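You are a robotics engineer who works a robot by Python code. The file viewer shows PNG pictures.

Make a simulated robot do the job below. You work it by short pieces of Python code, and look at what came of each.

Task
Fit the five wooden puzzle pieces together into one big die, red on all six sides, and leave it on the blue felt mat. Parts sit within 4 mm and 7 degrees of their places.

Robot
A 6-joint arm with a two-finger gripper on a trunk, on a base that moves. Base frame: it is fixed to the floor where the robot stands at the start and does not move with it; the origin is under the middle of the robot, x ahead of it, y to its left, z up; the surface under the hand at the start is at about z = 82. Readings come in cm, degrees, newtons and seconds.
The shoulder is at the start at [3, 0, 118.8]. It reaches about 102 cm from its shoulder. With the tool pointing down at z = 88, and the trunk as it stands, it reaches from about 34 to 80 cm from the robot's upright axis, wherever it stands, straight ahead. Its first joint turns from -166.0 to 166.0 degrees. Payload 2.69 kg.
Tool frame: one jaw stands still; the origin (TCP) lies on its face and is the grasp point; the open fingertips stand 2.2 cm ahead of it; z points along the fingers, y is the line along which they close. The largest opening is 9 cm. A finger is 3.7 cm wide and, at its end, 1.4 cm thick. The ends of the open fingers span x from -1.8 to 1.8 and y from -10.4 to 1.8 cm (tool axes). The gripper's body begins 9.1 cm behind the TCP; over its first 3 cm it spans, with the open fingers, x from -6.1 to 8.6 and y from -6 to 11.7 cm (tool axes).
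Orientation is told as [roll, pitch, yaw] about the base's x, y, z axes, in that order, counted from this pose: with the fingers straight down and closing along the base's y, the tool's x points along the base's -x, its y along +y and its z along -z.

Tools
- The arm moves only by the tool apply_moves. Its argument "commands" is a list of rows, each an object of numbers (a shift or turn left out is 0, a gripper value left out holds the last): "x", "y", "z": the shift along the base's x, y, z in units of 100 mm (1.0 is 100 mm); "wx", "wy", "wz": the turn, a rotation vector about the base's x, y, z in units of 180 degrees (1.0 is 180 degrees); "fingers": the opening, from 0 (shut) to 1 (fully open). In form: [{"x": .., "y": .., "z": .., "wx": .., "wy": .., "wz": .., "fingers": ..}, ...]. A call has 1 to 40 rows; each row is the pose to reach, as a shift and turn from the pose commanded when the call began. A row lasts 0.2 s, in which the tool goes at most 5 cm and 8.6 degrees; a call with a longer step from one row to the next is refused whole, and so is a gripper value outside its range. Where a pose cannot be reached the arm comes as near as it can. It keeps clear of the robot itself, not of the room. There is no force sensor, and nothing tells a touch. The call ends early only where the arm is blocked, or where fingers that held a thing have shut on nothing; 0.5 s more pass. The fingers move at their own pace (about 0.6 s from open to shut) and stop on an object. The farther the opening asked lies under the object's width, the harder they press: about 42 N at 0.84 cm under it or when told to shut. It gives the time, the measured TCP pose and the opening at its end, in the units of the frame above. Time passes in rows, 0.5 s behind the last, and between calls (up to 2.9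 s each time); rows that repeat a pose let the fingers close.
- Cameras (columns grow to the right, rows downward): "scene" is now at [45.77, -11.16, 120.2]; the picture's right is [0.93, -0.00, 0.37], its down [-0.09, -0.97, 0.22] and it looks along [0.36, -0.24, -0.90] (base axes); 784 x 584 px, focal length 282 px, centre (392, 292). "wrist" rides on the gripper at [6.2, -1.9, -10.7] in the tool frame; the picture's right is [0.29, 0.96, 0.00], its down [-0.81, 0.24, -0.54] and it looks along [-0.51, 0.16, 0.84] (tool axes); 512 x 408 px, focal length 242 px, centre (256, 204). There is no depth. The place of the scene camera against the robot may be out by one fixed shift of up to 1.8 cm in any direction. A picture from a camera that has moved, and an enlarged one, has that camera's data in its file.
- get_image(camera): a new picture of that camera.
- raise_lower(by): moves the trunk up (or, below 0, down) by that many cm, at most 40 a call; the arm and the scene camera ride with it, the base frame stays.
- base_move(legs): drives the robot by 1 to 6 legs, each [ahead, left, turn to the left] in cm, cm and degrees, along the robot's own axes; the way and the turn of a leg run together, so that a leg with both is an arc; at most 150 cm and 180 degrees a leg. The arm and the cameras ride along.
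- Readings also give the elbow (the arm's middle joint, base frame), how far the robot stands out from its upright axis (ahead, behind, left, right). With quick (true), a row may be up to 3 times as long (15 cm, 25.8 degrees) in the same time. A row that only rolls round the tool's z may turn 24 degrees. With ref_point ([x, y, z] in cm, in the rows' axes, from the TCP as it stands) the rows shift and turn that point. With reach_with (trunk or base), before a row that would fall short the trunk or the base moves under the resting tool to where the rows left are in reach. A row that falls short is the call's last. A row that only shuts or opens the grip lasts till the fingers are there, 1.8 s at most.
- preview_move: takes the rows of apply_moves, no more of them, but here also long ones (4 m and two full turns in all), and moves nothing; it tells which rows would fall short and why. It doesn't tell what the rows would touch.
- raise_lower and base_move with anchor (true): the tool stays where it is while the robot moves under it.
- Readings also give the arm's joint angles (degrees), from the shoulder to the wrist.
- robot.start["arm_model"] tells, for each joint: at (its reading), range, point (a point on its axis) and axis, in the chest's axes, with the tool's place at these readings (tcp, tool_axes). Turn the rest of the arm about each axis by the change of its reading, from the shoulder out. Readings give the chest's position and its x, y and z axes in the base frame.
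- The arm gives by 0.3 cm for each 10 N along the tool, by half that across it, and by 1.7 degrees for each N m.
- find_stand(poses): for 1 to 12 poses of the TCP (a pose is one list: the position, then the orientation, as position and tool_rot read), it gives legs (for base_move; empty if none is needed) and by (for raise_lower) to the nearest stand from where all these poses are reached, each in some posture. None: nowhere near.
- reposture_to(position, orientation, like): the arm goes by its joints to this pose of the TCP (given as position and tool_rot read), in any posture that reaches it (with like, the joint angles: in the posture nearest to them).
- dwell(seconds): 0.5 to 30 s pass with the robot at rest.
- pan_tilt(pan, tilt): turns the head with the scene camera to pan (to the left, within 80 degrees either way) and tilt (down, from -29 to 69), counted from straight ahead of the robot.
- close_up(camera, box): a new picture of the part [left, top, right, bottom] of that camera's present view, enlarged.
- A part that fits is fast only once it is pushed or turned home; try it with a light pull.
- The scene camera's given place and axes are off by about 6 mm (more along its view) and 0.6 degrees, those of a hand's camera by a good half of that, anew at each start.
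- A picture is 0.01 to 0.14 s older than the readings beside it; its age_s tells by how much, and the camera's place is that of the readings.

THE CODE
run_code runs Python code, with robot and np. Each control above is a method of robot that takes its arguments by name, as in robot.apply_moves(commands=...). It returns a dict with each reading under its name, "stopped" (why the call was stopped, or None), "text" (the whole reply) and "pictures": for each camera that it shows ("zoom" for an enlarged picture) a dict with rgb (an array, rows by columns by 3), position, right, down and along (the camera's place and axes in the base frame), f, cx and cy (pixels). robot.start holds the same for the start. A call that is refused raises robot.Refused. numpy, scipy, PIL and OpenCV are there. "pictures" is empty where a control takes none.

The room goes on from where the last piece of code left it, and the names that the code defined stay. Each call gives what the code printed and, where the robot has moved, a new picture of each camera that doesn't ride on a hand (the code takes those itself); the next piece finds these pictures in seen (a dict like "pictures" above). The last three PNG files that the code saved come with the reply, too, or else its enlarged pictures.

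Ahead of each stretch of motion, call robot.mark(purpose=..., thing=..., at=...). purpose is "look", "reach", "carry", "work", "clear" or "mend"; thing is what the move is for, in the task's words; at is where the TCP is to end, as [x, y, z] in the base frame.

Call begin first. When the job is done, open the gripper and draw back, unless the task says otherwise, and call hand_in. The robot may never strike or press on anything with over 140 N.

Request:
begin()

```text
The code runs in /workdir/runs/start0.
t: 0.0
position: [41.42, -19.8, 114.88]
tool_rot: [0.0, 0.1, 0.0]
finger_gap: 9.03
joint angles: [27.3, 9.7, 0.0, 117.3, 0.0, 52.9, -27.4]
elbow: [12.75, -4.68, 157.96]
trunk travel left (down, up): [-25.6, 28.4]
robot x, y, heading: [-0.42, -0.31, -0.2]
stands out: [48.8, 27.0, 27.0, 30.6]
chest position: [0.25, -0.12, 118.7]
chest axes: [[1.0, 0.0, -0.002], [0.0, 1.0, 0.0009], [0.002, -0.0009, 1.0]]
head pan, tilt: [-21.7, 13.9]
at 0 s; pictures: scene
```

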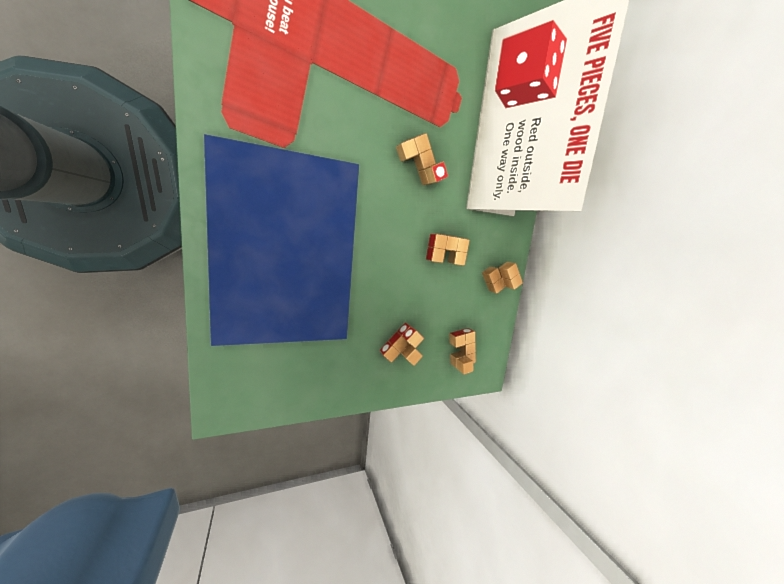

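```python
import json
from PIL import Image
print({k:v for k,v in robot.start.items() if k not in('pictures',)})
p=robot.start['pictures']['scene']
print({k:v for k,v in p.items() if k!='rgb'})
r=robot.close_up(camera='scene',box=[360,110,560,400])
print(r['text'])
z=r['pictures']['zoom']; print(z['rgb'].shape,{k:v for k,v in z.items() if k!='rgb'})
Image.fromarray(z['rgb']).save('a.png')
r=robot.get_image(camera='wrist')
w=r['pictures']['wrist'];Image.fromarray(w['rgb']).save('b.png')
print({k:v for k,v in w.items() if k!='rgb'})
```

```text
{'stopped': None, 'text': 't: 0.0\nposition: [41.42, -19.8, 114.88]\ntool_rot: [0.0, 0.1, 0.0]\nfinger_gap: 9.03\njoint angles: [27.3, 9.7, 0.0, 117.3, 0.0, 52.9, -27.4]\nelbow: [12.75, -4.68, 157.96]\ntrunk travel left (down, up): [-25.6, 28.4]\nrobot x, y, heading: [-0.42, -0.31, -0.2]\nstands out: [48.8, 27.0, 27.0, 30.6]\nchest position: [0.25, -0.12, 118.7]\nchest axes: [[1.0, 0.0, -0.002], [0.0, 1.0, 0.0009], [0.002, -0.0009, 1.0]]\nhead pan, tilt: [-21.7, 13.9]', 't': 0.0, 'position': [41.42, -19.8, 114.88], 'tool_rot': [0.0, 0.1, 0.0], 'finger_gap': 9.03, 'joint angles': [27.3, 9.7, 0.0, 117.3, 0.0, 52.9, -27.4], 'elbow': [12.75, -4.68, 157.96], 'trunk travel left (down, up)': [-25.6, 28.4], 'robot x, y, heading': [-0.42, -0.31, -0.2], 'stands out': [48.8, 27.0, 27.0, 30.6], 'chest position': [0.25, -0.12, 118.7], 'chest axes': [[1.0, 0.0, -0.002], [0.0, 1.0, 0.0009], [0.002, -0.0009, 1.0]], 'head pan, tilt': [-21.7, 13.9], 'arm_model': {'at': [27.34, 9.69, 0.0, 117.33, 0.03, 52.92, -27.36], 'range': [[-164.0, 164.0], [-84.0, 118.0], [0.0, 0.0], [2.0, 147.0], [-164.0, 164.0], [-115.0, 115.0], [-172.0, 172.0]], 'point': [[2.79, 0.09, -17.24], [2.76, 0.1, 0.07], [4.55, -0.83, 12.07], [12.21, -4.79, 39.41], [22.82, -10.28, 35.38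], [40.91, -19.63, 20.1], [40.93, -19.64, 13.1]], 'axis': [[0.002, -0.0009, -1.0], [0.4593, 0.8883, 0.0002], [0.0, 0.0, 0.0], [0.4593, 0.8883, 0.0002], [0.7104, -0.3672, -0.6004], [0.4596, 0.8881, 0.0005], [0.003, -0.001, -1.0]], 'slides': [False, False, False, False, False, False, False], 'tcp': [40.98, -19.65, -3.7], 'tool_axes': [[-1.0, 0.0, -0.003], [0.0, 1.0, -0.001], [0.003, -0.001, -1.0]]}}
{'position': array([ 45.77, -11.16, 120.2 ]), 'right': array([ 9.292e-01, -2.000e-04,  3.695e-01]), 'down': array([-0.0887, -0.9709,  0.2225]), 'along': array([ 0.3587, -0.2395, -0.9022]), 'f': 282.1, 'cx': 392.0, 'cy': 292.0, 'age_s': 0.024}
2.01 times; it has an f, cx and cy of its own
(584, 784, 3) {'position': array([ 45.77, -11.16, 120.2 ]), 'right': array([ 9.292e-01, -2.000e-04,  3.695e-01]), 'down': array([-0.0887, -0.9709,  0.2225]), 'along': array([ 0.3587, -0.2395, -0.9022]), 'f': 568.1, 'cx': 255.1, 'cy': 366.5, 'age_s': 0.024}
{'position': array([ 35.37, -21.66, 125.44]), 'right': array([-2.876e-01,  9.578e-01,  5.000e-04]), 'down': array([0.8091, 0.2427, 0.5351]), 'along': array([ 0.5124,  0.1543, -0.8448]), 'f': 241.6, 'cx': 256.0, 'cy': 204.0, 'age_s': 0.023}
at 0 s; pictures: a.png, b.png
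```

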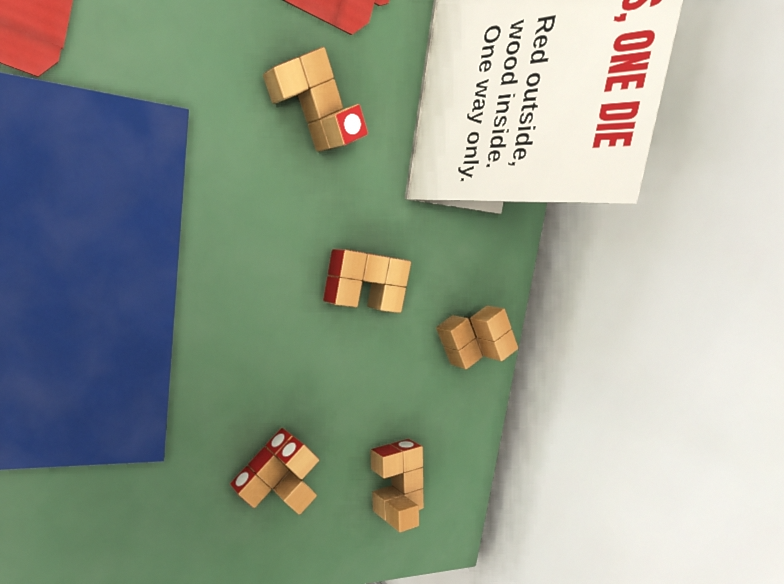

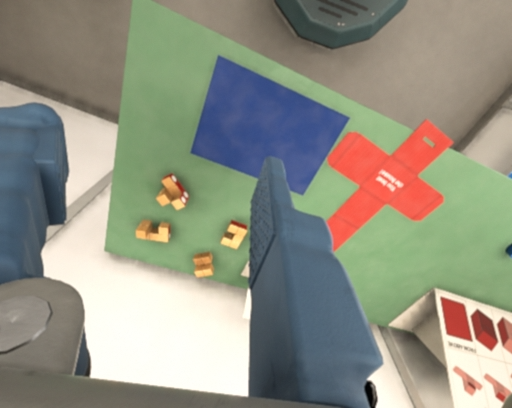

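```python
import pickle
P0=robot.start['pictures']['scene']
cent={'A':(423,158),'B':(448,248),'C':(503,277),'D':(402,344),'E':(463,351)}
Z={}
for k,(u,v) in cent.items():
    r=robot.close_up(camera='scene',box=[u-49,v-37,u+49,v+37])
    Z[k]=r['pictures']['zoom']; print(r['text'],Z[k]['f'],Z[k]['cx'],Z[k]['cy'])
    Image.fromarray(Z[k]['rgb']).save(f'z0_{k}.png')
import os;print(os.getcwd())
```

```text
7.89 times; it has an f, cx and cy of its own 2226.4 147.4 1349.5
7.89 times; it has an f, cx and cy of its own 2226.4 -49.9 639.2
7.89 times; it has an f, cx and cy of its own 2226.4 -484.0 410.4
7.89 times; it has an f, cx and cy of its own 2226.4 313.1 -118.4
7.89 times; it has an f, cx and cy of its own 2226.4 -168.3 -173.6
/workdir/runs/start0
at 0 s; pictures: z0_C.png, z0_D.png, z0_E.png
```

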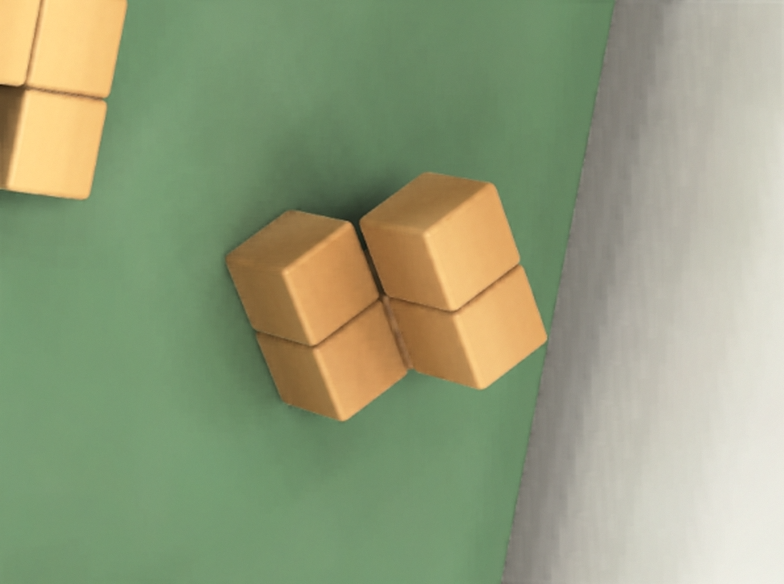

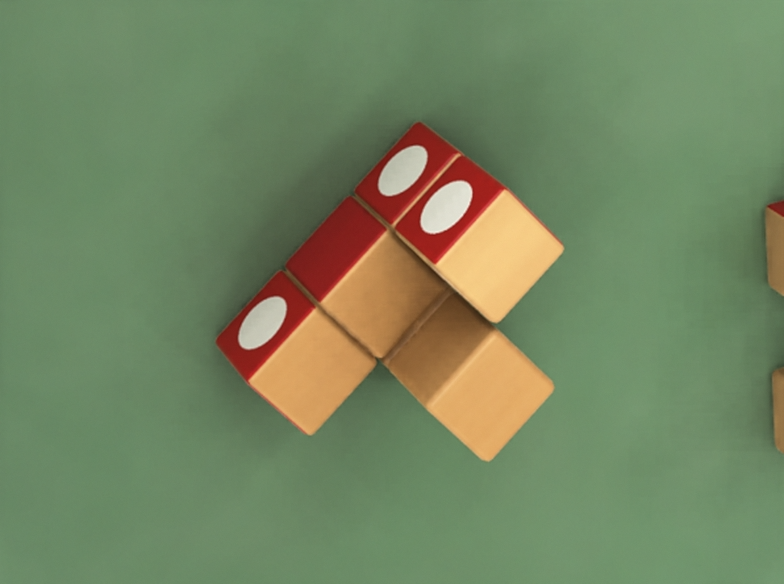

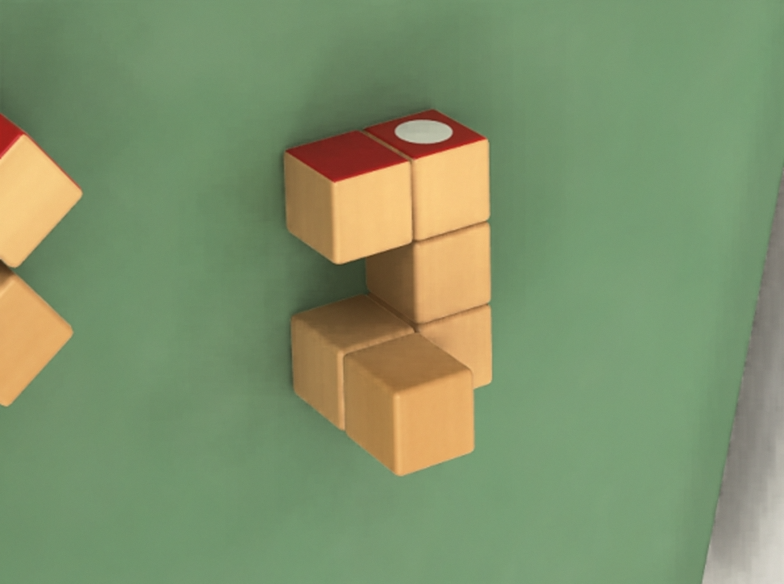

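View /workdir/runs/start0/z0_A.png

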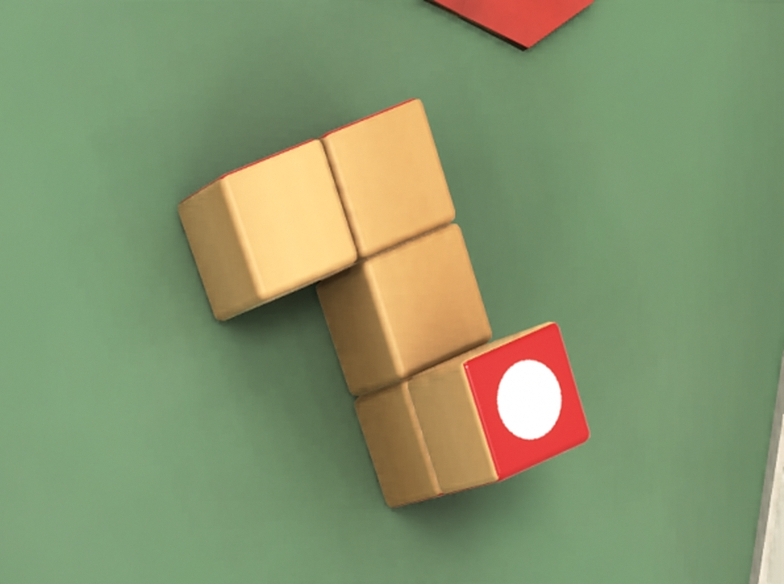

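View /workdir/runs/start0/z0_B.png

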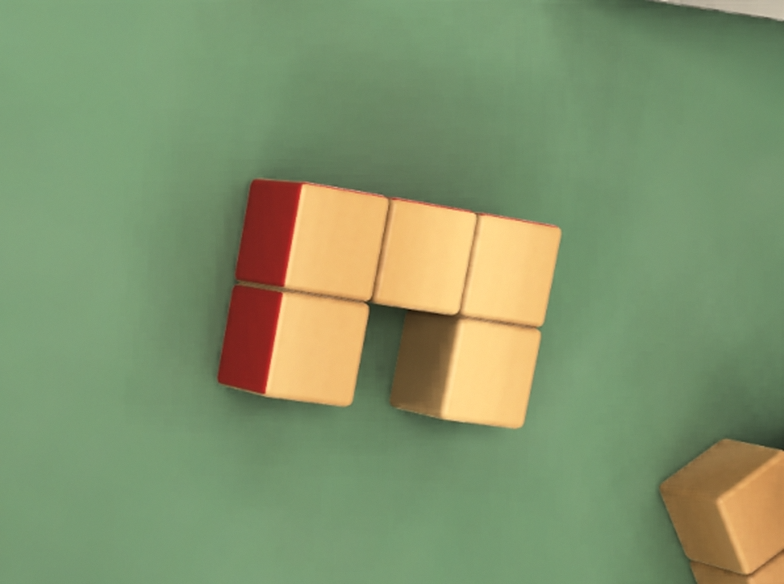

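```python
centw={'B':(235,235),'C':(204,265),'D':(173,192),'E':(153,231)}
ZW={}
for k,(u,v) in centw.items():
    r=robot.close_up(camera='wrist',box=[u-35,v-28,u+35,v+28])
    ZW[k]=r['pictures']['zoom']; print(r['text'],ZW[k]['rgb'].shape)
im=np.vstack([np.hstack([ZW['B']['rgb'],ZW['C']['rgb']]),np.hstack([ZW['D']['rgb'],ZW['E']['rgb']])])
Image.fromarray(im).save('w0.png')
r=robot.close_up(camera='wrist',box=[400,280,512,408]);Image.fromarray(r['pictures']['zoom']['rgb']).save('w1.png')
r=robot.close_up(camera='scene',box=[450,0,650,220]);Image.fromarray(np.rot90(r['pictures']['zoom']['rgb'])).save('w2.png')
```

```text
7.29 times; it has an f, cx and cy of its own (408, 512, 3)
7.29 times; it has an f, cx and cy of its own (408, 512, 3)
7.29 times; it has an f, cx and cy of its own (408, 512, 3)
7.29 times; it has an f, cx and cy of its own (408, 512, 3)
at 0 s; pictures: w0.png, w1.png, w2.png
```

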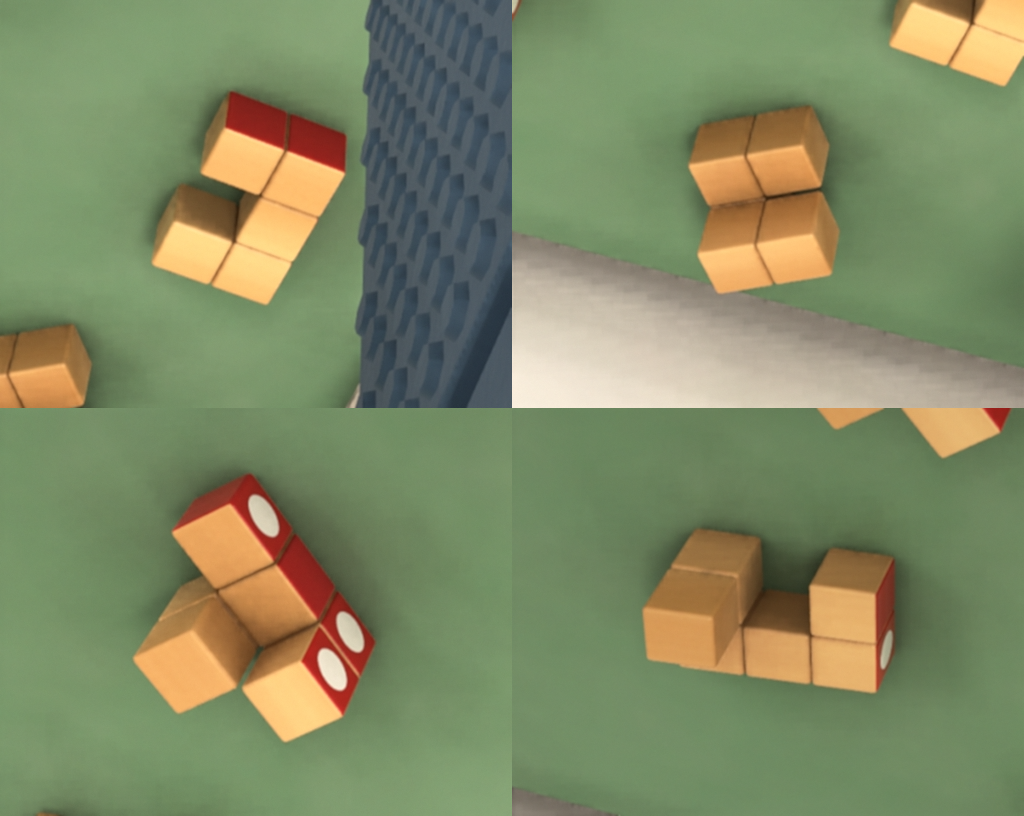

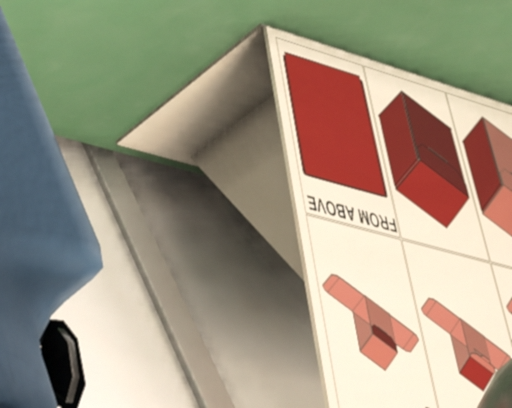

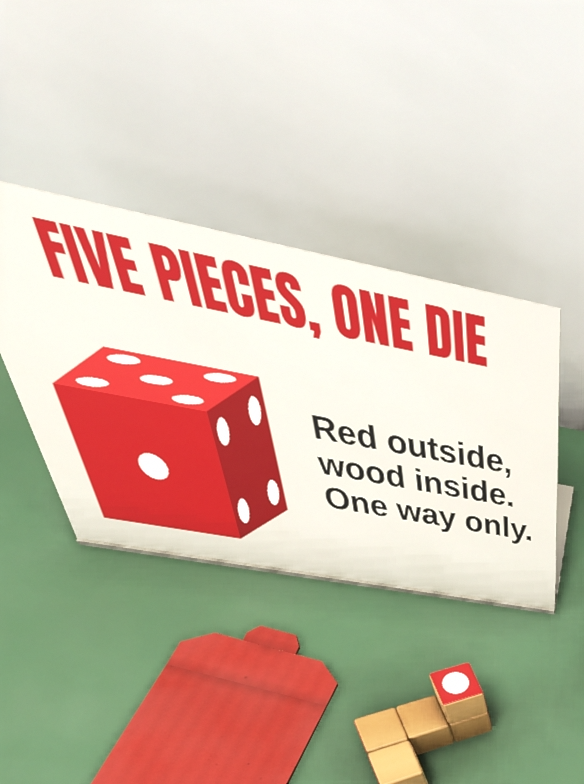

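```python
import itertools, cv2
from scipy.optimize import least_squares
from scipy.spatial.transform import Rotation as Rot
def proj(c,X):
    X=np.atleast_2d(X)-c['position']
    d=X@c['along']
    return np.stack([c['cx']+c['f']*(X@c['right'])/d, c['cy']+c['f']*(X@c['down'])/d],-1)
def ray(c,u,v):
    d=c['along']+c['right']*(u-c['cx'])/c['f']+c['down']*(v-c['cy'])/c['f'];return d/np.linalg.norm(d)
def onz(c,u,v,z):
    d=ray(c,u,v);return c['position']+d*(z-c['position'][2])/d[2]
def Rz(a): return Rot.from_euler('z',a,degrees=True).as_matrix()
def Ry(a): return Rot.from_euler('y',a,degrees=True).as_matrix()
def Rx(a): return Rot.from_euler('x',a,degrees=True).as_matrix()
cells={'A':[(0,0,0),(-1,0,0),(0,-1,0),(0,-2,0),(0,-2,1)],
'B':[(0,0,0),(1,0,0),(2,0,0),(0,-1,0),(2,-1,0)],
'C':[(0,0,0),(0,1,0),(1,0,0),(1,0,1),(1,1,1)],
'D':[(0,0,0),(1,0,0),(2,0,0),(2,0,1),(1,-1,0),(1,-1,1)],
'E':[(0,0,0),(1,0,0),(1,-1,0),(1,-2,0),(0,-2,0),(0,-2,1)]}
# die centre in each piece's own cell coordinates
dc={'A':(-1,-1,0),'B':(1,-1,1),'C':(0,1,1),'D':(1,-1,1),'E':(0,-1,1)}
corr={'A':[((-1.5,.5,.5),(222,178)),((.5,.5,.5),(421,97)),((-1.5,-.5,.5),(260,298)),((-1.5,.5,-.5),(178,206)),((-1.5,-.5,-.5),(218,322)),((-.5,-2.5,-.5),(390,509)),((-.5,-1.5,1.5),(464,361)),((.5,-1.5,1.5),(557,320)),((.5,-2.5,1.5),(592,440)),((-.5,-2.5,1.5),(500,482))],
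'B':[((-.5,.5,.5),(302,182)),((2.5,.5,.5),(563,226)),((2.5,-1.5,.5),(523,430)),((-.5,-1.5,.5),(266,395)),((-.5,.5,-.5),(252,178)),((-.5,-1.5,-.5),(217,384)),((.5,-1.5,.5),(352,407)),((1.5,-1.5,-.5),(389,407))],
'C':[((-.5,1.5,-.5),(226,258)),((-.5,1.5,.5),(285,270)),((.5,1.5,.5),(355,221)),((-.5,-.5,.5),(343,422)),((.5,1.5,1.5),(427,234)),((1.5,1.5,1.5),(494,182)),((1.5,-.5,1.5),(548,341)),((.5,-.5,1.5),(483,390)),((1.5,1.5,.5),(428,171))],
'D':[((-.5,.5,-.5),(215,342)),((-.5,.5,.5),(249,381)),((-.5,-.5,.5),(311,437)),((2.5,.5,-.5),(418,120)),((2.5,.5,1.5),(506,188)),((2.5,-.5,1.5),(566,247)),((1.5,-.5,1.5),(497,324)),((1.5,-1.5,1.5),(556,387)),((.5,-1.5,1.5),(488,463)),((.5,-.5,1.5),(427,405))],
'E':[((-.5,.5,-.5),(284,151)),((-.5,.5,.5),(333,181)),((1.5,.5,.5),(490,138)),((1.5,.5,-.5),(435,109)),((-.5,-.5,.5),(337,265)),((1.5,-2.5,.5),(492,383)),((-.5,-2.5,1.5),(400,477)),((.5,-2.5,1.5),(475,453)),((.5,-1.5,1.5),(473,370)),((-.5,-2.5,-.5),(293,391))]}
K='ABCDE'
def res(p,zt=82):
    s=p[0];o=[]
    for i,k in enumerate(K):
        x,y,a=p[1+3*i:4+3*i]
        L=np.array([c[0] for c in corr[k]])*s; U=np.array([c[1] for c in corr[k]])
        o.append((proj(Z[k],L@Rz(a).T+[x,y,zt+s/2])-U).ravel())
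    return np.concatenate(o)
p0=[2.4]
for k,a in zip(K,[20,-10,25,48,10]):
    q=onz(P0,*cent[k],83);p0+=[q[0],q[1],a]
f=least_squares(res,p0);print(f.x[0],f.x[1:].reshape(5,3).round(2),np.sqrt(np.mean(f.fun**2)))
fit0=f.x
print('mat',[onz(P0,u,v,82).round(1) for u,v in[(204,134),(359,164),(347,338),(211,346)]])
print('table',[onz(P0,u,v,82).round(1) for u,v in[(170,0),(192,438),(502,391),(535,212)]])
print('sign',[onz(P0,u,v,82).round(1) for u,v in[(467,209),(493,28),(514,216)]])
print('red',[onz(P0,u,v,82).round(1) for u,v in[(285,147),(232,130),(444,127),(462,95)]])
ROT=[np.rint(m).astype(int) for m in Rot.create_group('O').as_matrix()]
cc={k:np.array(cells[k])-dc[k] for k in K}
pl={k:[frozenset(map(tuple,cc[k]@R.T)) for R in ROT] for k in K}
idn=[i for i,R in enumerate(ROT) if (R==np.eye(3)).all()][0]
sols=[]
def rec(ks,used,ch):
    if not ks: sols.append(dict(ch));return
    for i,s in enumerate(pl[ks[0]]):
        if not(s&used): rec(ks[1:],used|s,ch+[(ks[0],i)])
rec('ABCE',pl['D'][idn],[('D',idn)])
print(sols)
for s in sols:
    g={c:k for k in K for c in pl[k][s[k]]}
    for y in(1,0,-1): print('   '.join(''.join(g[(x,y,z)] for x in(-1,0,1)) for z in(-1,0,1)))
    for k in K: print(k,'own up ->',ROT[s[k]]@[0,0,1])
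```

```text
1.9621524376635555 [[ 64.6   -1.13  23.02]
 [ 67.95 -13.94  -9.22]
 [ 79.58 -21.46  29.18]
 [ 60.24 -30.41  42.77]
 [ 72.5  -30.31   5.59]] 1.8703237979064118
mat [array([39.4, -2. , 82. ]), array([56.4, -3.8, 82. ]), array([ 53.9, -27.6,  82. ]), array([ 36.9, -26. ,  82. ])]
table [array([38.2,  9.4, 82. ]), array([ 33.2, -38.2,  82. ]), array([ 84.5, -43.8,  82. ]), array([87.7, -9.4, 82. ])]
sign [array([73.5, -9.1, 82. ]), array([76., 15., 82.]), array([ 83.1, -10.1,  82. ])]
red [array([47.5, -2.6, 82. ]), array([42.2, -1.4, 82. ]), array([68.8,  1.8, 82. ]), array([71.5,  6.2, 82. ])]
[{'D': 3, 'A': 15, 'B': 22, 'C': 22, 'E': 15}]
DDD   CCD   CBB
EDE   EDA   CCB
EEE   AAA   ABB
A own up -> [0 0 1]
B own up -> [ 0  0 -1]
C own up -> [ 0  0 -1]
D own up -> [0 0 1]
E own up -> [0 0 1]
at 0 s; pictures: none, as the robot has not moved
```

```python
R0=np.diag([-1.,1,-1])
def toolR(rot): return Rot.from_euler('xyz',rot,degrees=True).as_matrix()@R0
def rpy(R): return Rot.from_matrix(R@R0.T).as_euler('xyz',degrees=True)
def mosaic(cam,n=2,box=None):
    W,H=(512,408) if cam=='wrist' else (784,584)
    if box is None: box=[0,0,W,H]
    l,t,rr,b=box; dw=(rr-l)/n; dh=(b-t)/n
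    rows=[];first=None
    for j in range(n):
        row=[]
        for i in range(n):
            z=robot.close_up(camera=cam,box=[l+i*dw,t+j*dh,l+(i+1)*dw,t+(j+1)*dh])['pictures']['zoom']
            if first is None:first=dict(z)
            row.append(z['rgb'])
        rows.append(np.hstack(row))
    first['rgb']=np.vstack(rows);return first
W0=mosaic('wrist',2)
print({k:v for k,v in W0.items() if k!='rgb'})
st=robot.start;Rt=toolR(st['tool_rot']);pt=np.array(st['position'])
im=W0['rgb'].copy()
def line(im,c,a,b,col=(255,255,0),th=1):
    q=proj(c,np.array([a,b]));cv2.line(im,tuple(np.rint(q[0]*16).astype(int)),tuple(np.rint(q[1]*16).astype(int)),col,th,cv2.LINE_AA,4)
T=lambda v:pt+Rt@np.array(v)
for zz in(2.2,0,-2,-4,-6):
    line(im,W0,T([-1.8,0,zz]),T([1.8,0,zz]));line(im,W0,T([1.8,1.4,zz]),T([1.8,0,zz]))
line(im,W0,T([-1.8,-9,2.2]),T([1.8,-9,2.2]),(255,0,0));line(im,W0,T([1.8,-10.4,2.2]),T([1.8,-9,2.2]),(255,0,0));line(im,W0,T([1.8,-9,-2]),T([1.8,-9,2.2]),(255,0,0))
Image.fromarray(im).save('a.png')
S0=mosaic('scene',2);Image.fromarray(S0['rgb']).save('b.png')
camT={'p':Rt.T@(W0['position']-pt),'R':Rt.T@np.array([W0['right'],W0['down'],W0['along']]).T};print(camT)
```

```text
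{'position': array([ 35.37, -21.66, 125.44]), 'right': array([-2.876e-01,  9.578e-01,  5.000e-04]), 'down': array([0.8091, 0.2427, 0.5351]), 'along': array([ 0.5124,  0.1543, -0.8448]), 'f': 483.2, 'cx': 512.0, 'cy': 408.0, 'age_s': 0.023}
{'p': array([  6.06842145,  -1.86      , -10.54942468]), 'R': array([[ 2.87600435e-01, -8.08164842e-01, -5.13873673e-01],
       [ 9.57800000e-01,  2.42700000e-01,  1.54300000e-01],
       [ 1.95719958e-06, -5.36511330e-01,  8.43904407e-01]])}
at 0 s; pictures: a.png, b.png
```

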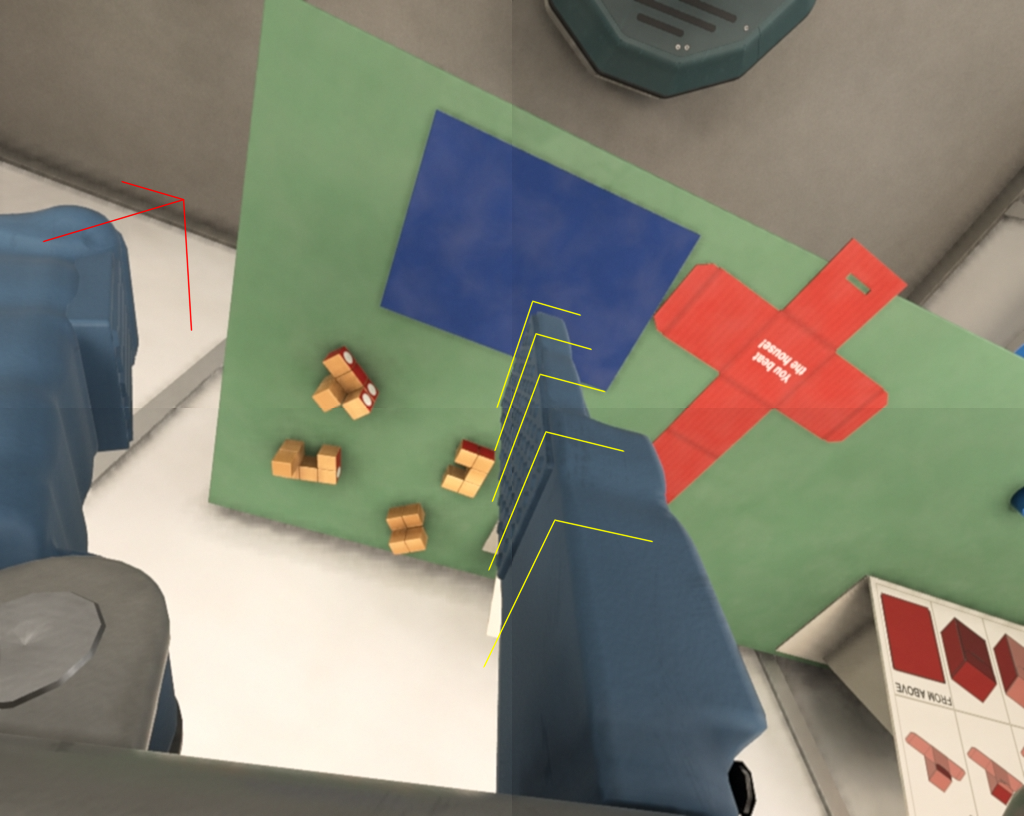

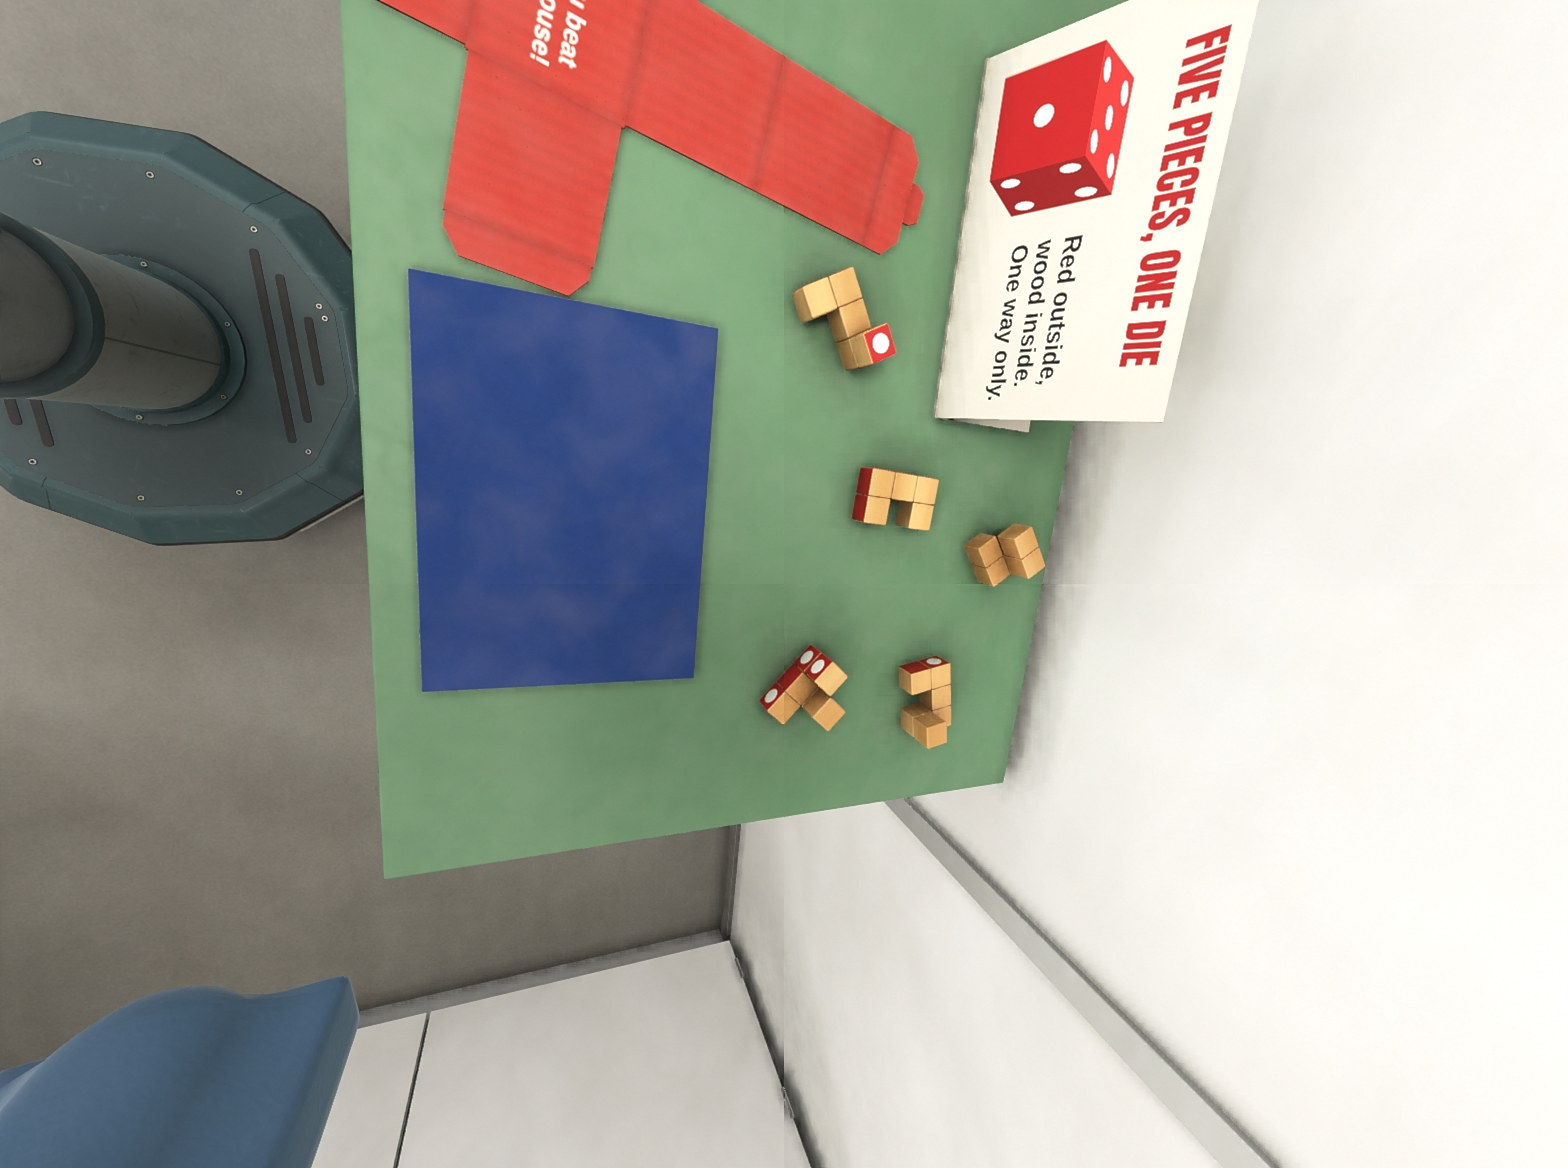

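```python
def tri(obs):
    A=np.zeros((3,3));b=np.zeros(3)
    for c,u,v in obs:
        d=ray(c,u,v);M=np.eye(3)-np.outer(d,d);A+=M;b+=M@c['position']
    X=np.linalg.solve(A,b)
    return X,[np.linalg.norm(np.cross(X-c['position'],ray(c,u,v))).round(2) for c,u,v in obs]
for a,b in[((408,268),(699,235)),((421,691),(437,110)),((693,677),(381,305)),((1004,781),(208,502))]:
    print(tri([(S0,*a),(W0,*b)]),onz(W0,*b,82))
d=ray(S0,1164,421)
for x in(77,78.3,79.5):print('sign top',S0['position']+d*(x-S0['position'][0])/d[0])
for uv in[(360,1025),(730,940),(738,830)]:print('floor',onz(S0,*uv,0))
for uv in[(885,803),(1240,1166)]:
    d=ray(S0,*uv);print([ (S0['position']+d*(x-S0['position'][0])/d[0]).round(1) for x in(80,85,90)])
def toolray(c,u,v,x):
    d=Rt.T@ray(c,u,v);p=np.array([6.2,-1.9,-10.7]);return (p+d*(x-p[0])/d[0]).round(2)
for uv in[(25,637),(100,212),(125,245),(75,205),(0,215),(70,322),(120,322),(85,555)]:
    print(uv,[toolray(W0,*uv,x) for x in(1.2,1.8,2.4)])
for uv in[(137,350),(132,447),(95,452)]:print(uv,toolray(W0,*uv,-1.7))
for uv in[(537,314),(563,318),(590,418),(648,435),(665,500),(766,725),(548,460)]:print('fix',uv,[toolray(W0,*uv,x) for x in(1.5,1.8)])
# wrist fit
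cw={'B':[((-.5,-1.5,-.5),(231,91)),((-.5,.5,-.5),(346,134)),((-.5,.5,.5),(345,173)),((-.5,-1.5,.5),(225,127)),((2.5,.5,.5),(268,305)),((2.5,-1.5,.5),(151,263))],
'C':[((-.5,1.5,-.5),(812-512,105)),((-.5,1.5,.5),(806-512,143)),((-.5,-.5,.5),(689-512,164)),((1.5,-.5,1.5),(717-512,294)),((1.5,1.5,1.5),(832-512,274)),((.5,-.5,1.5),(698-512,254))],
'D':[((-.5,.5,-.5),(250,473-408)),((-.5,.5,.5),(233,503-408)),((-.5,-.5,.5),(172,532-408)),((2.5,.5,-.5),(376,641-408)),((2.5,.5,1.5),(343,715-408)),((2.5,-.5,1.5),(285,743-408)),((1.5,-1.5,1.5),(179,714-408)),((.5,-1.5,1.5),(133,659-408))],
'E':[((-.5,.5,-.5),(894-512,557-408)),((-.5,.5,.5),(877-512,593-408)),((1.5,.5,.5),(877-512,693-408)),((-.5,-2.5,1.5),(643-512,607-408)),((.5,-2.5,1.5),(647-512,659-408)),((-.5,-2.5,-.5),(697-512,528-408))]}
def resw(p):
    s=p[0];o=[]
    for i,k in enumerate('BCDE'):
        x,y,a=p[1+3*i:4+3*i]
        L=np.array([c[0] for c in cw[k]])*s; U=np.array([c[1] for c in cw[k]])
        o.append((proj(ZW[k],L@Rz(a).T+[x,y,82+s/2])-U).ravel())
    return np.concatenate(o)
f=least_squares(resw,np.r_[fit0[0],fit0[4:]]);print(f.x[0],f.x[1:].reshape(4,3).round(2),np.sqrt(np.mean(f.fun**2)))
for k in K: print(k,ROT[sols[0][k]].tolist())
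```

```text
(array([39.7537514 , -2.49020958, 81.53858078]), [np.float64(0.67), np.float64(0.67)]) [40.04087738 -3.29450922 82.        ]
(array([ 37.12485938, -26.60123208,  81.4111602 ]), [np.float64(0.62), np.float64(0.62)]) [ 37.51633924 -26.98583955  82.        ]
(array([ 54.49983681, -28.68513159,  80.51807588]), [np.float64(0.51), np.float64(0.51)]) [ 54.2997852  -28.77633064  82.        ]
(array([ 88.00964003, -46.48517364,  79.08237595]), [np.float64(0.4), np.float64(0.4)]) [ 85.24211005 -45.17186198  82.        ]
sign top [77.         -9.89669035 98.01428512]
sign top [78.3        -9.84410301 97.09076833]
sign top [79.5        -9.79556086 96.2382913 ]
floor [  -3.09195233 -130.43690055    0.        ]
floor [  78.00704425 -139.64244916    0.        ]
floor [  80.91952034 -106.53738626    0.        ]
[array([ 80. , -54.2,  67.9]), array([ 85. , -60.4,  60.3]), array([ 90. , -66.7,  52.6])]
[array([ 80. , -52.9, 107.6]), array([ 85. , -59. , 105.8]), array([ 90. , -65.1, 104. ])]
(25, 637) [array([ 1.2 , -4.83, -8.22]), array([ 1.8 , -4.48, -8.51]), array([ 2.4 , -4.13, -8.81])]
(100, 212) [array([  1.2 , -10.72,   1.61]), array([ 1.8 , -9.66,  0.13]), array([ 2.4 , -8.6 , -1.35])]
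(125, 245) [array([ 1.2 , -9.27,  0.17]), array([ 1.8 , -8.38, -1.14]), array([ 2.4 , -7.5 , -2.44])]
(75, 205) [array([  1.2 , -11.27,   1.61]), array([  1.8 , -10.14,   0.13]), array([ 2.4 , -9.02, -1.35])]
(0, 215) [array([  1.2 , -11.56,  -0.03]), array([  1.8 , -10.4 ,  -1.31]), array([ 2.4 , -9.24, -2.59])]
(70, 322) [array([ 1.2 , -7.94, -3.28]), array([ 1.8 , -7.22, -4.17]), array([ 2.4 , -6.49, -5.06])]
(120, 322) [array([ 1.2 , -7.42, -2.92]), array([ 1.8 , -6.76, -3.85]), array([ 2.4 , -6.09, -4.78])]
(85, 555) [array([ 1.2 , -4.95, -7.34]), array([ 1.8 , -4.58, -7.75]), array([ 2.4 , -4.22, -8.15])]
(137, 350) [-1.7  -9.53  0.51]
(132, 447) [-1.7  -7.58 -2.85]
(95, 452) [-1.7  -8.05 -3.18]
fix (537, 314) [array([1.5 , 0.25, 2.34]), array([1.8 , 0.12, 1.51])]
fix (563, 318) [array([1.5 , 1.07, 2.62]), array([1.8 , 0.88, 1.77])]
fix (590, 418) [array([ 1.5 ,  1.15, -2.62]), array([ 1.8 ,  0.95, -3.13])]
fix (648, 435) [array([ 1.5,  2.4, -2.7]), array([ 1.8 ,  2.13, -3.21])]
fix (665, 500) [array([ 1.5 ,  2.21, -4.65]), array([ 1.8 ,  1.94, -5.04])]
fix (766, 725) [array([ 1.5 ,  2.4 , -8.11]), array([ 1.8 ,  2.13, -8.28])]
fix (548, 460) [array([ 1.5 ,  0.14, -4.32]), array([ 1.8 ,  0.01, -4.73])]
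1.9621590769855508 [[ 68.54 -15.04  -9.22]
 [ 80.21 -22.56  29.27]
 [ 60.86 -31.58  42.82]
 [ 73.19 -31.51   6.13]] 1.2840625201736136
A [[0, 1, 0], [-1, 0, 0], [0, 0, 1]]
B [[0, 1, 0], [1, 0, 0], [0, 0, -1]]
C [[0, 1, 0], [1, 0, 0], [0, 0, -1]]
D [[1, 0, 0], [0, 1, 0], [0, 0, 1]]
E [[0, 1, 0], [-1, 0, 0], [0, 0, 1]]
at 0 s; pictures: none, as the robot has not moved
```

```python
from scipy.spatial.transform import Slerp
from scipy.ndimage import gaussian_filter1d, map_coordinates
AM=robot.start['arm_model'];JI=[0,1,3,4,5,6]
def fk(q,st,pts=False):
    R=np.eye(3);t=np.zeros(3);P=[]
    for i in JI:
        a=np.array(AM['axis'][i]);a=a/np.linalg.norm(a);p=np.array(AM['point'][i])
        P.append(R@p+t)
        Ri=Rot.from_rotvec(a*np.radians(q[i]-AM['at'][i])).as_matrix()
        t=t+R@(p-Ri@p);R=R@Ri
    C=np.array(st['chest axes']).T;c=np.array(st['chest position'])
    if pts:return np.array(P)@C.T+c
    return C@(R@np.array(AM['tcp'])+t)+c, C@R@np.array(AM['tool_axes']).T
def ik(p,R,q0,st):
    def rs(x):
        q=np.zeros(7);q[JI]=x;pp,RR=fk(q,st)
        return np.r_[pp-p,Rot.from_matrix(RR@R.T).as_rotvec()*30]
    rg=np.array(AM['range'])[JI]
    f=least_squares(rs,np.clip(np.array(q0)[JI],rg[:,0]+.01,rg[:,1]-.01),bounds=(rg[:,0],rg[:,1]))
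    q=np.zeros(7);q[JI]=f.x;return q,np.linalg.norm(f.fun)
cmd={'p':np.array(st['position'],float),'R':toolR(st['tool_rot']),'g':9.0}
last=robot.start;LOG=[]
def plan(wps,v=3.5,w=7.0,blend=0.6,nmin=2):
    # wps: list of (p,R,gap), None keeps; a rounded, eased path
    P=[cmd['p']];RR=[cmd['R']];G=[cmd['g']];S=[0]
    for wp in wps:
        p,R,g=wp[:3];vv=wp[3] if len(wp)>3 else v
        P.append(P[-1] if p is None else np.array(p,float));RR.append(RR[-1] if R is None else R);G.append(G[-1] if g is None else g)
        S.append(S[-1]+max(np.linalg.norm(P[-1]-P[-2])/vv,np.degrees(Rot.from_matrix(RR[-1]@RR[-2].T).magnitude())/w,1e-3))
    S=np.array(S);N=600;s=np.linspace(0,S[-1],N)
    X=np.stack([np.interp(s,S,np.array(P)[:,i]) for i in range(3)],1)
    Q=Slerp(S,Rot.from_matrix(np.array(RR)))(s).as_quat()
    for i in range(1,N):
        if Q[i]@Q[i-1]<0:Q[i]*=-1
    Y=np.c_[X,Q]
    if len(wps)>1 and blend>0:
        Y=gaussian_filter1d(np.vstack([2*Y[0]-Y[:0:-1],Y,2*Y[-1]-Y[-2::-1]]),min(blend/S[-1]*N,N/5),axis=0)[N-1:2*N-1]
    n=max(nmin,int(np.ceil(S[-1]+1.5)));ta=min(1.5,n/2)
    tt=np.linspace(0,n,n*50+1);vel=np.minimum(1,np.minimum(tt,n-tt)/ta);u=np.r_[0,np.cumsum((vel[1:]+vel[:-1])/2)];u=u[50::50]/u[-1]*S[-1]
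    out=[]
    for x in u:
        y=np.array([np.interp(x,s,Y[:,i]) for i in range(7)])
        out.append((y[:3],Rot.from_quat(y[3:]).as_matrix(),float(np.interp(x,S,G))))
    out[-1]=(P[-1],RR[-1],G[-1]);return out
def rows_of(path):
    rows=[]
    for p,R,g in path:
        d=(p-cmd['p'])/10;w=Rot.from_matrix(R@cmd['R'].T).as_rotvec()/np.pi
        rows.append(dict(x=float(d[0]),y=float(d[1]),z=float(d[2]),wx=float(w[0]),wy=float(w[1]),wz=float(w[2]),fingers=float(np.clip(g/9,0,1))))
    return rows
def go(path,**kw):
    global last
    r=robot.apply_moves(commands=rows_of(path),**kw);last=r
    cmd.update(p=path[-1][0].copy(),R=path[-1][1].copy(),g=path[-1][2])
    LOG.append((dict(cmd),{k:v for k,v in r.items() if k!='pictures'}))
    print('t',r['t'],'stopped',r['stopped'],'pos',r['position'],'rot',r['tool_rot'],'gap',r['finger_gap'],'q',r['joint angles'],'chest',r['chest position'])
    print('  err',(np.array(r['position'])-cmd['p']).round(2),np.degrees(Rot.from_matrix(toolR(r['tool_rot'])@cmd['R'].T).as_rotvec()).round(2),'fk err',(fk(r['joint angles'],r)[0]-cmd['p']).round(2))
    return r
def prev(path): print(len(path),robot.preview_move(commands=rows_of(path))['text'])
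def TR(yaw,tilt=0): return Rz(yaw)@Ry(tilt)@R0   # tilt<0: fingers point ahead (body back, camera side low)
RD=TR(42.8);pD=np.array([60.86,-31.58,0])+Rz(42.8)@[1.98,0.99+0.7,0]+[0,0,91.5]
path=plan([(pD+[0,0,5],RD,6.0),(pD,RD,6.0)])
prev(path);print(pD,ik(pD,RD,last['joint angles'],last))
```

```text
12 every row is in reach
[ 61.16452933 -28.99470275  91.5       ] (array([ 2.64821960e+01,  5.50855625e+01,  0.00000000e+00,  7.94525953e+01,
        4.17477421e-03,  4.54553662e+01, -6.92861572e+01]), np.float64(2.4466243485784928e-14))
at 0 s; pictures: scene
```

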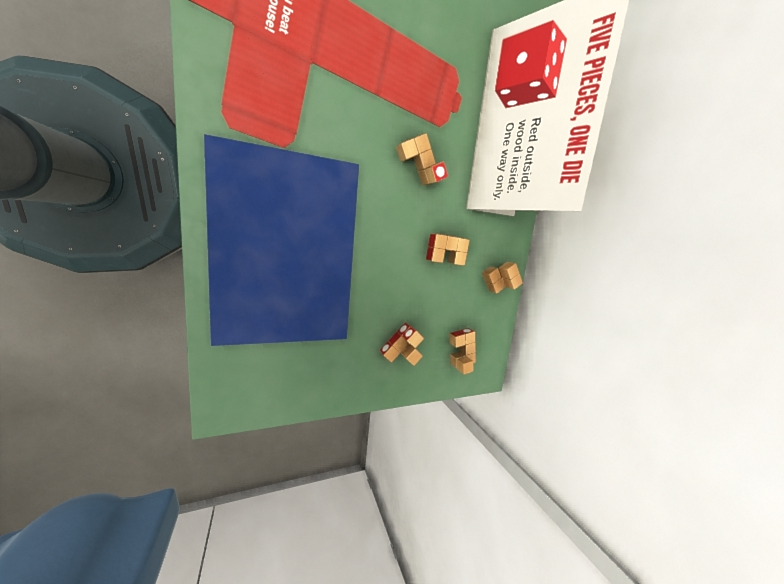

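```python
robot.mark(purpose='reach',thing='first puzzle piece (six cubes, three pips showing)',at=[61.5,-29.4,84.6])
r=go(path)
W1=mosaic('wrist',3);st1=r;cmd1=dict(cmd)
Image.fromarray(W1['rgb']).save('a.png')
print({k:v for k,v in W1.items() if k!='rgb'})
print(cmd['R'].T@(W1['position']-cmd['p']))
def zoom(cam,X,half,c=None):
    if c is None:c=robot.get_image(camera=cam)['pictures'][cam]
    u,v=proj(c,X)[0];h=half*c['f']/((np.array(X)-c['position'])@c['along'])
    H,W=c['rgb'].shape[:2];hw=h*W/H
    u=np.clip(u,hw,W-hw);v=np.clip(v,h,H-h)
    return robot.close_up(camera=cam,box=[float(u-hw),float(v-h),float(u+hw),float(v+h)])['pictures']['zoom']
SG1=zoom('scene',cmd['p']+cmd['R']@[0,-3,-1],7);Image.fromarray(SG1['rgb']).save('b.png')
```

```text
t 3.9 stopped None pos [60.94, -29.01, 91.43] rot [0.1, 0.0, 42.9] gap 5.88 q [26.6, 54.2, 0.0, 80.9, 0.1, 44.8, -69.7] chest [0.47, -0.18, 118.69]
  err [-0.22 -0.02 -0.07] [0.07 0.07 0.1 ] fk err [-0.32  0.09  0.14]
{'position': array([ 57.8 , -34.5 , 102.16]), 'right': array([-0.8633,  0.5046,  0.0028]), 'down': array([0.4271, 0.7278, 0.5367]), 'along': array([ 0.2688,  0.4645, -0.8438]), 'f': 724.7, 'cx': 767.9, 'cy': 611.9, 'age_s': 0.024}
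[  6.20918199  -1.75340081 -10.66      ]
Traceback (most recent call last):
  File "code8", line 14, in <module>
    SG1=zoom('scene',cmd['p']+cmd['R']@[0,-3,-1],7);Image.fromarray(SG1['rgb']).save('b.png')
  File "code8", line 13, in zoom
    return robot.close_up(camera=cam,box=[float(u-hw),float(v-h),float(u+hw),float(v+h)])['pictures']['zoom']
           ~~~~~~~~~~~~~~^^^^^^^^^^^^^^^^^^^^^^^^^^^^^^^^^^^^^^^^^^^^^^^^^^^^^^^^^^^^^^^^
Refused: -217.83295496607604 is not a number from 0 to 784
at 4 s; pictures: scene, a.png
```

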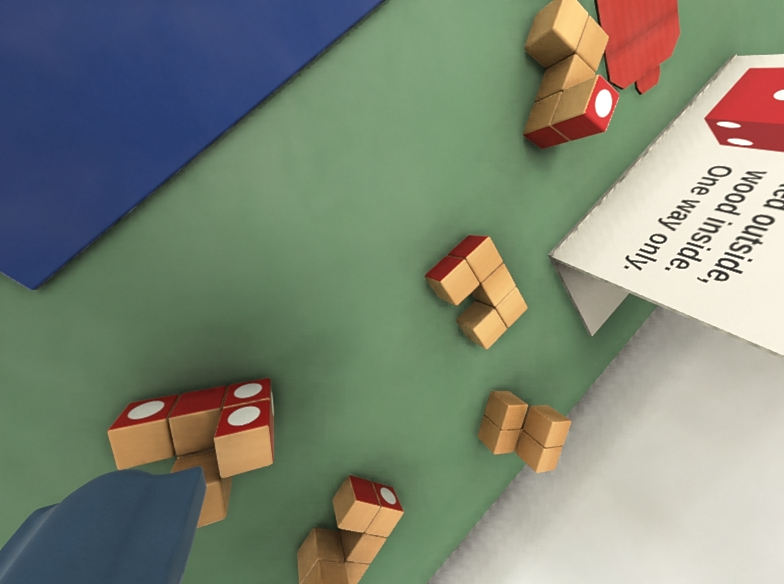

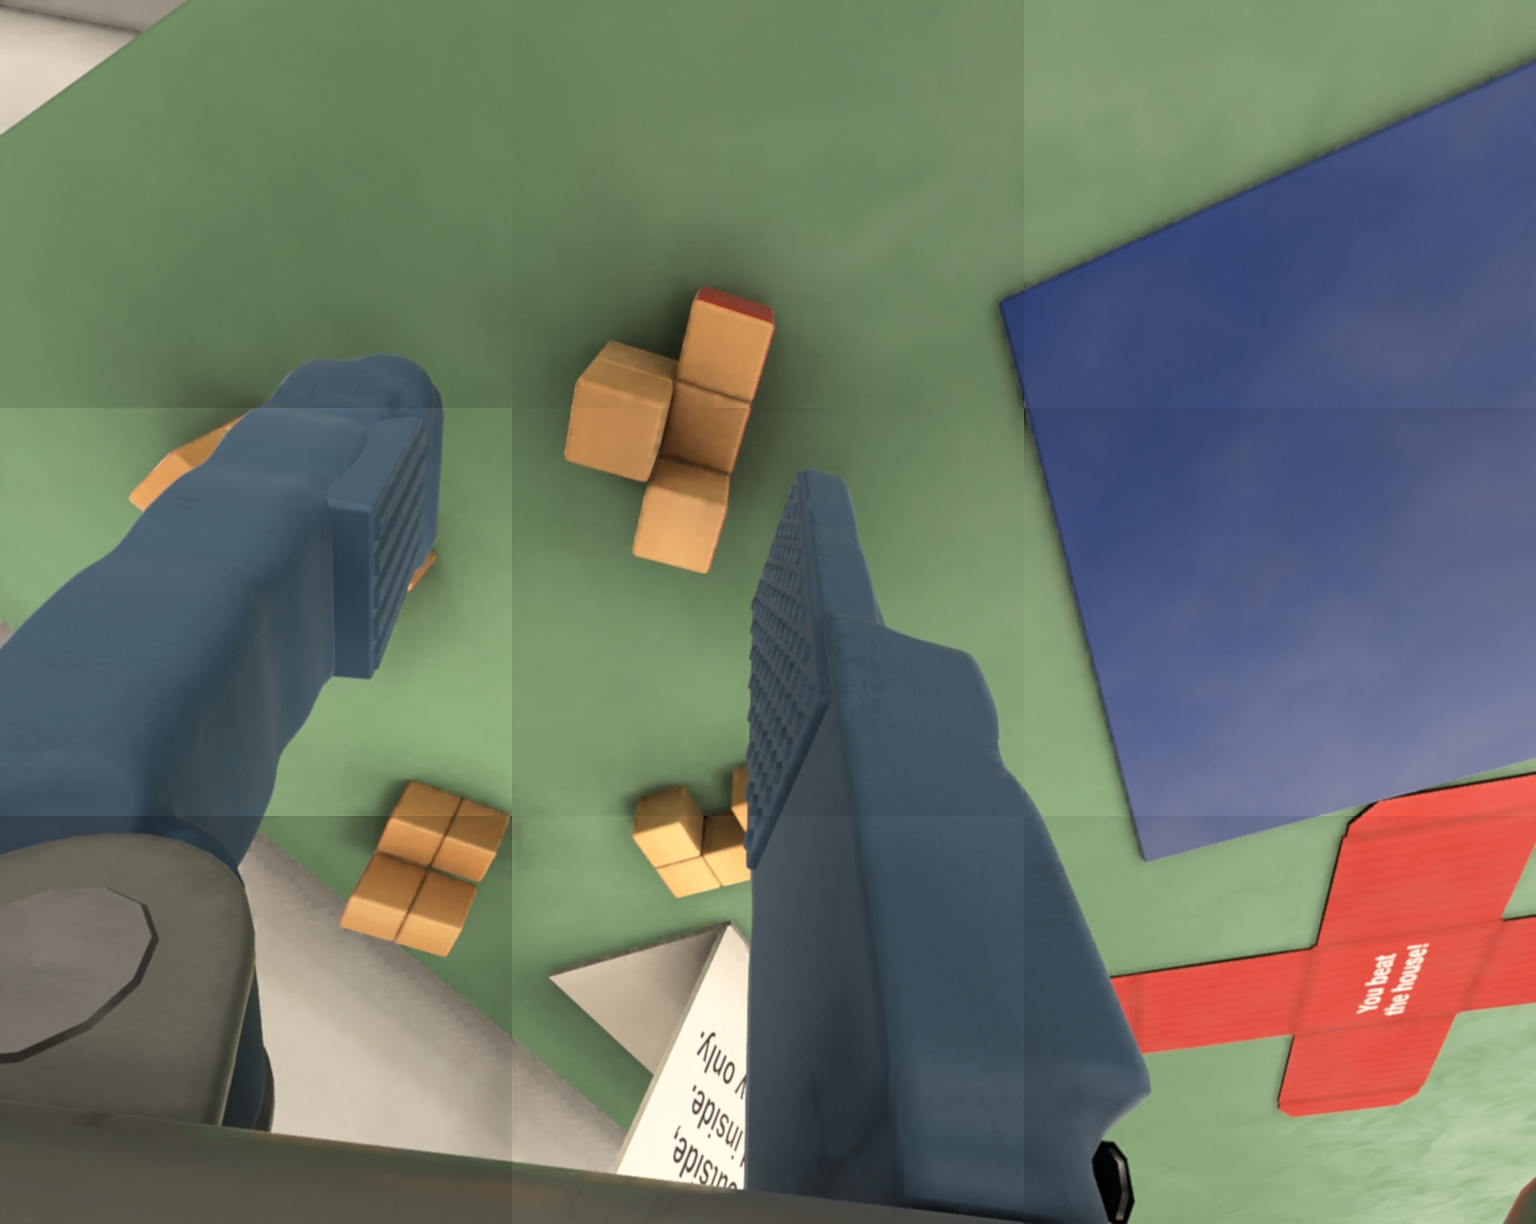

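```python
S1=mosaic('scene',2)
def camR(c):return np.array([c['right'],c['down'],c['along']]).T
for c,s_ in((S0,robot.start),(S1,st1),(W0,robot.start),(W1,st1)):
    R=toolR(s_['tool_rot']);print(c['position'],(R.T@(c['position']-s_['position'])).round(2),(R.T@camR(c)).round(3).tolist())
for a,b in((S0,W0),(S1,W1)):print(camR(b).T@(a['position']-b['position']),Rot.from_matrix(camR(b).T@camR(a)).as_rotvec(degrees=True))
print(st1['text'])
Image.fromarray(S1['rgb']).save('b.png')
```

```text
[ 45.77 -11.16 120.2 ] [-4.34  8.64 -5.33] [[-0.929, 0.089, -0.36], [-0.0, -0.971, -0.24], [-0.371, -0.222, 0.902]]
[ 58.22 -19.7   96.92] [-4.34  8.68 -5.47] [[-0.929, 0.088, -0.361], [0.001, -0.971, -0.24], [-0.371, -0.223, 0.901]]
[ 35.37 -21.66 125.44] [  6.07  -1.86 -10.55] [[0.288, -0.808, -0.514], [0.958, 0.243, 0.154], [0.0, -0.537, 0.844]]
[ 57.8  -34.5  102.16] [  6.04  -1.87 -10.73] [[0.289, -0.808, -0.513], [0.957, 0.243, 0.156], [-0.001, -0.536, 0.844]]
[ 7.06324   8.159066 11.375862] [ -7.29277266 -27.34500438 102.00785878]
[ 7.090822  8.138514 11.409008] [ -7.3849082  -27.39216903 101.97244281]
t: 3.9
position: [60.94, -29.01, 91.43]
tool_rot: [0.1, 0.0, 42.9]
finger_gap: 5.88
joint angles: [26.6, 54.2, 0.0, 80.9, 0.1, 44.8, -69.7]
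elbow: [34.45, -15.88, 139.34]
joints allow a turn about the tool's z of: [240.0, -100.0]
trunk travel left (down, up): [-25.6, 28.4]
robot x, y, heading: [-0.42, -0.31, -0.2]
stands out: [67.4, 27.0, 27.0, 36.9]
chest position: [0.47, -0.18, 118.69]
chest axes: [[1.0, 0.0, -0.0035], [0.0, 1.0, 0.0015], [0.0035, -0.0015, 1.0]]
head pan, tilt: [-21.7, 13.9]
at 4 s; pictures: b.png
```

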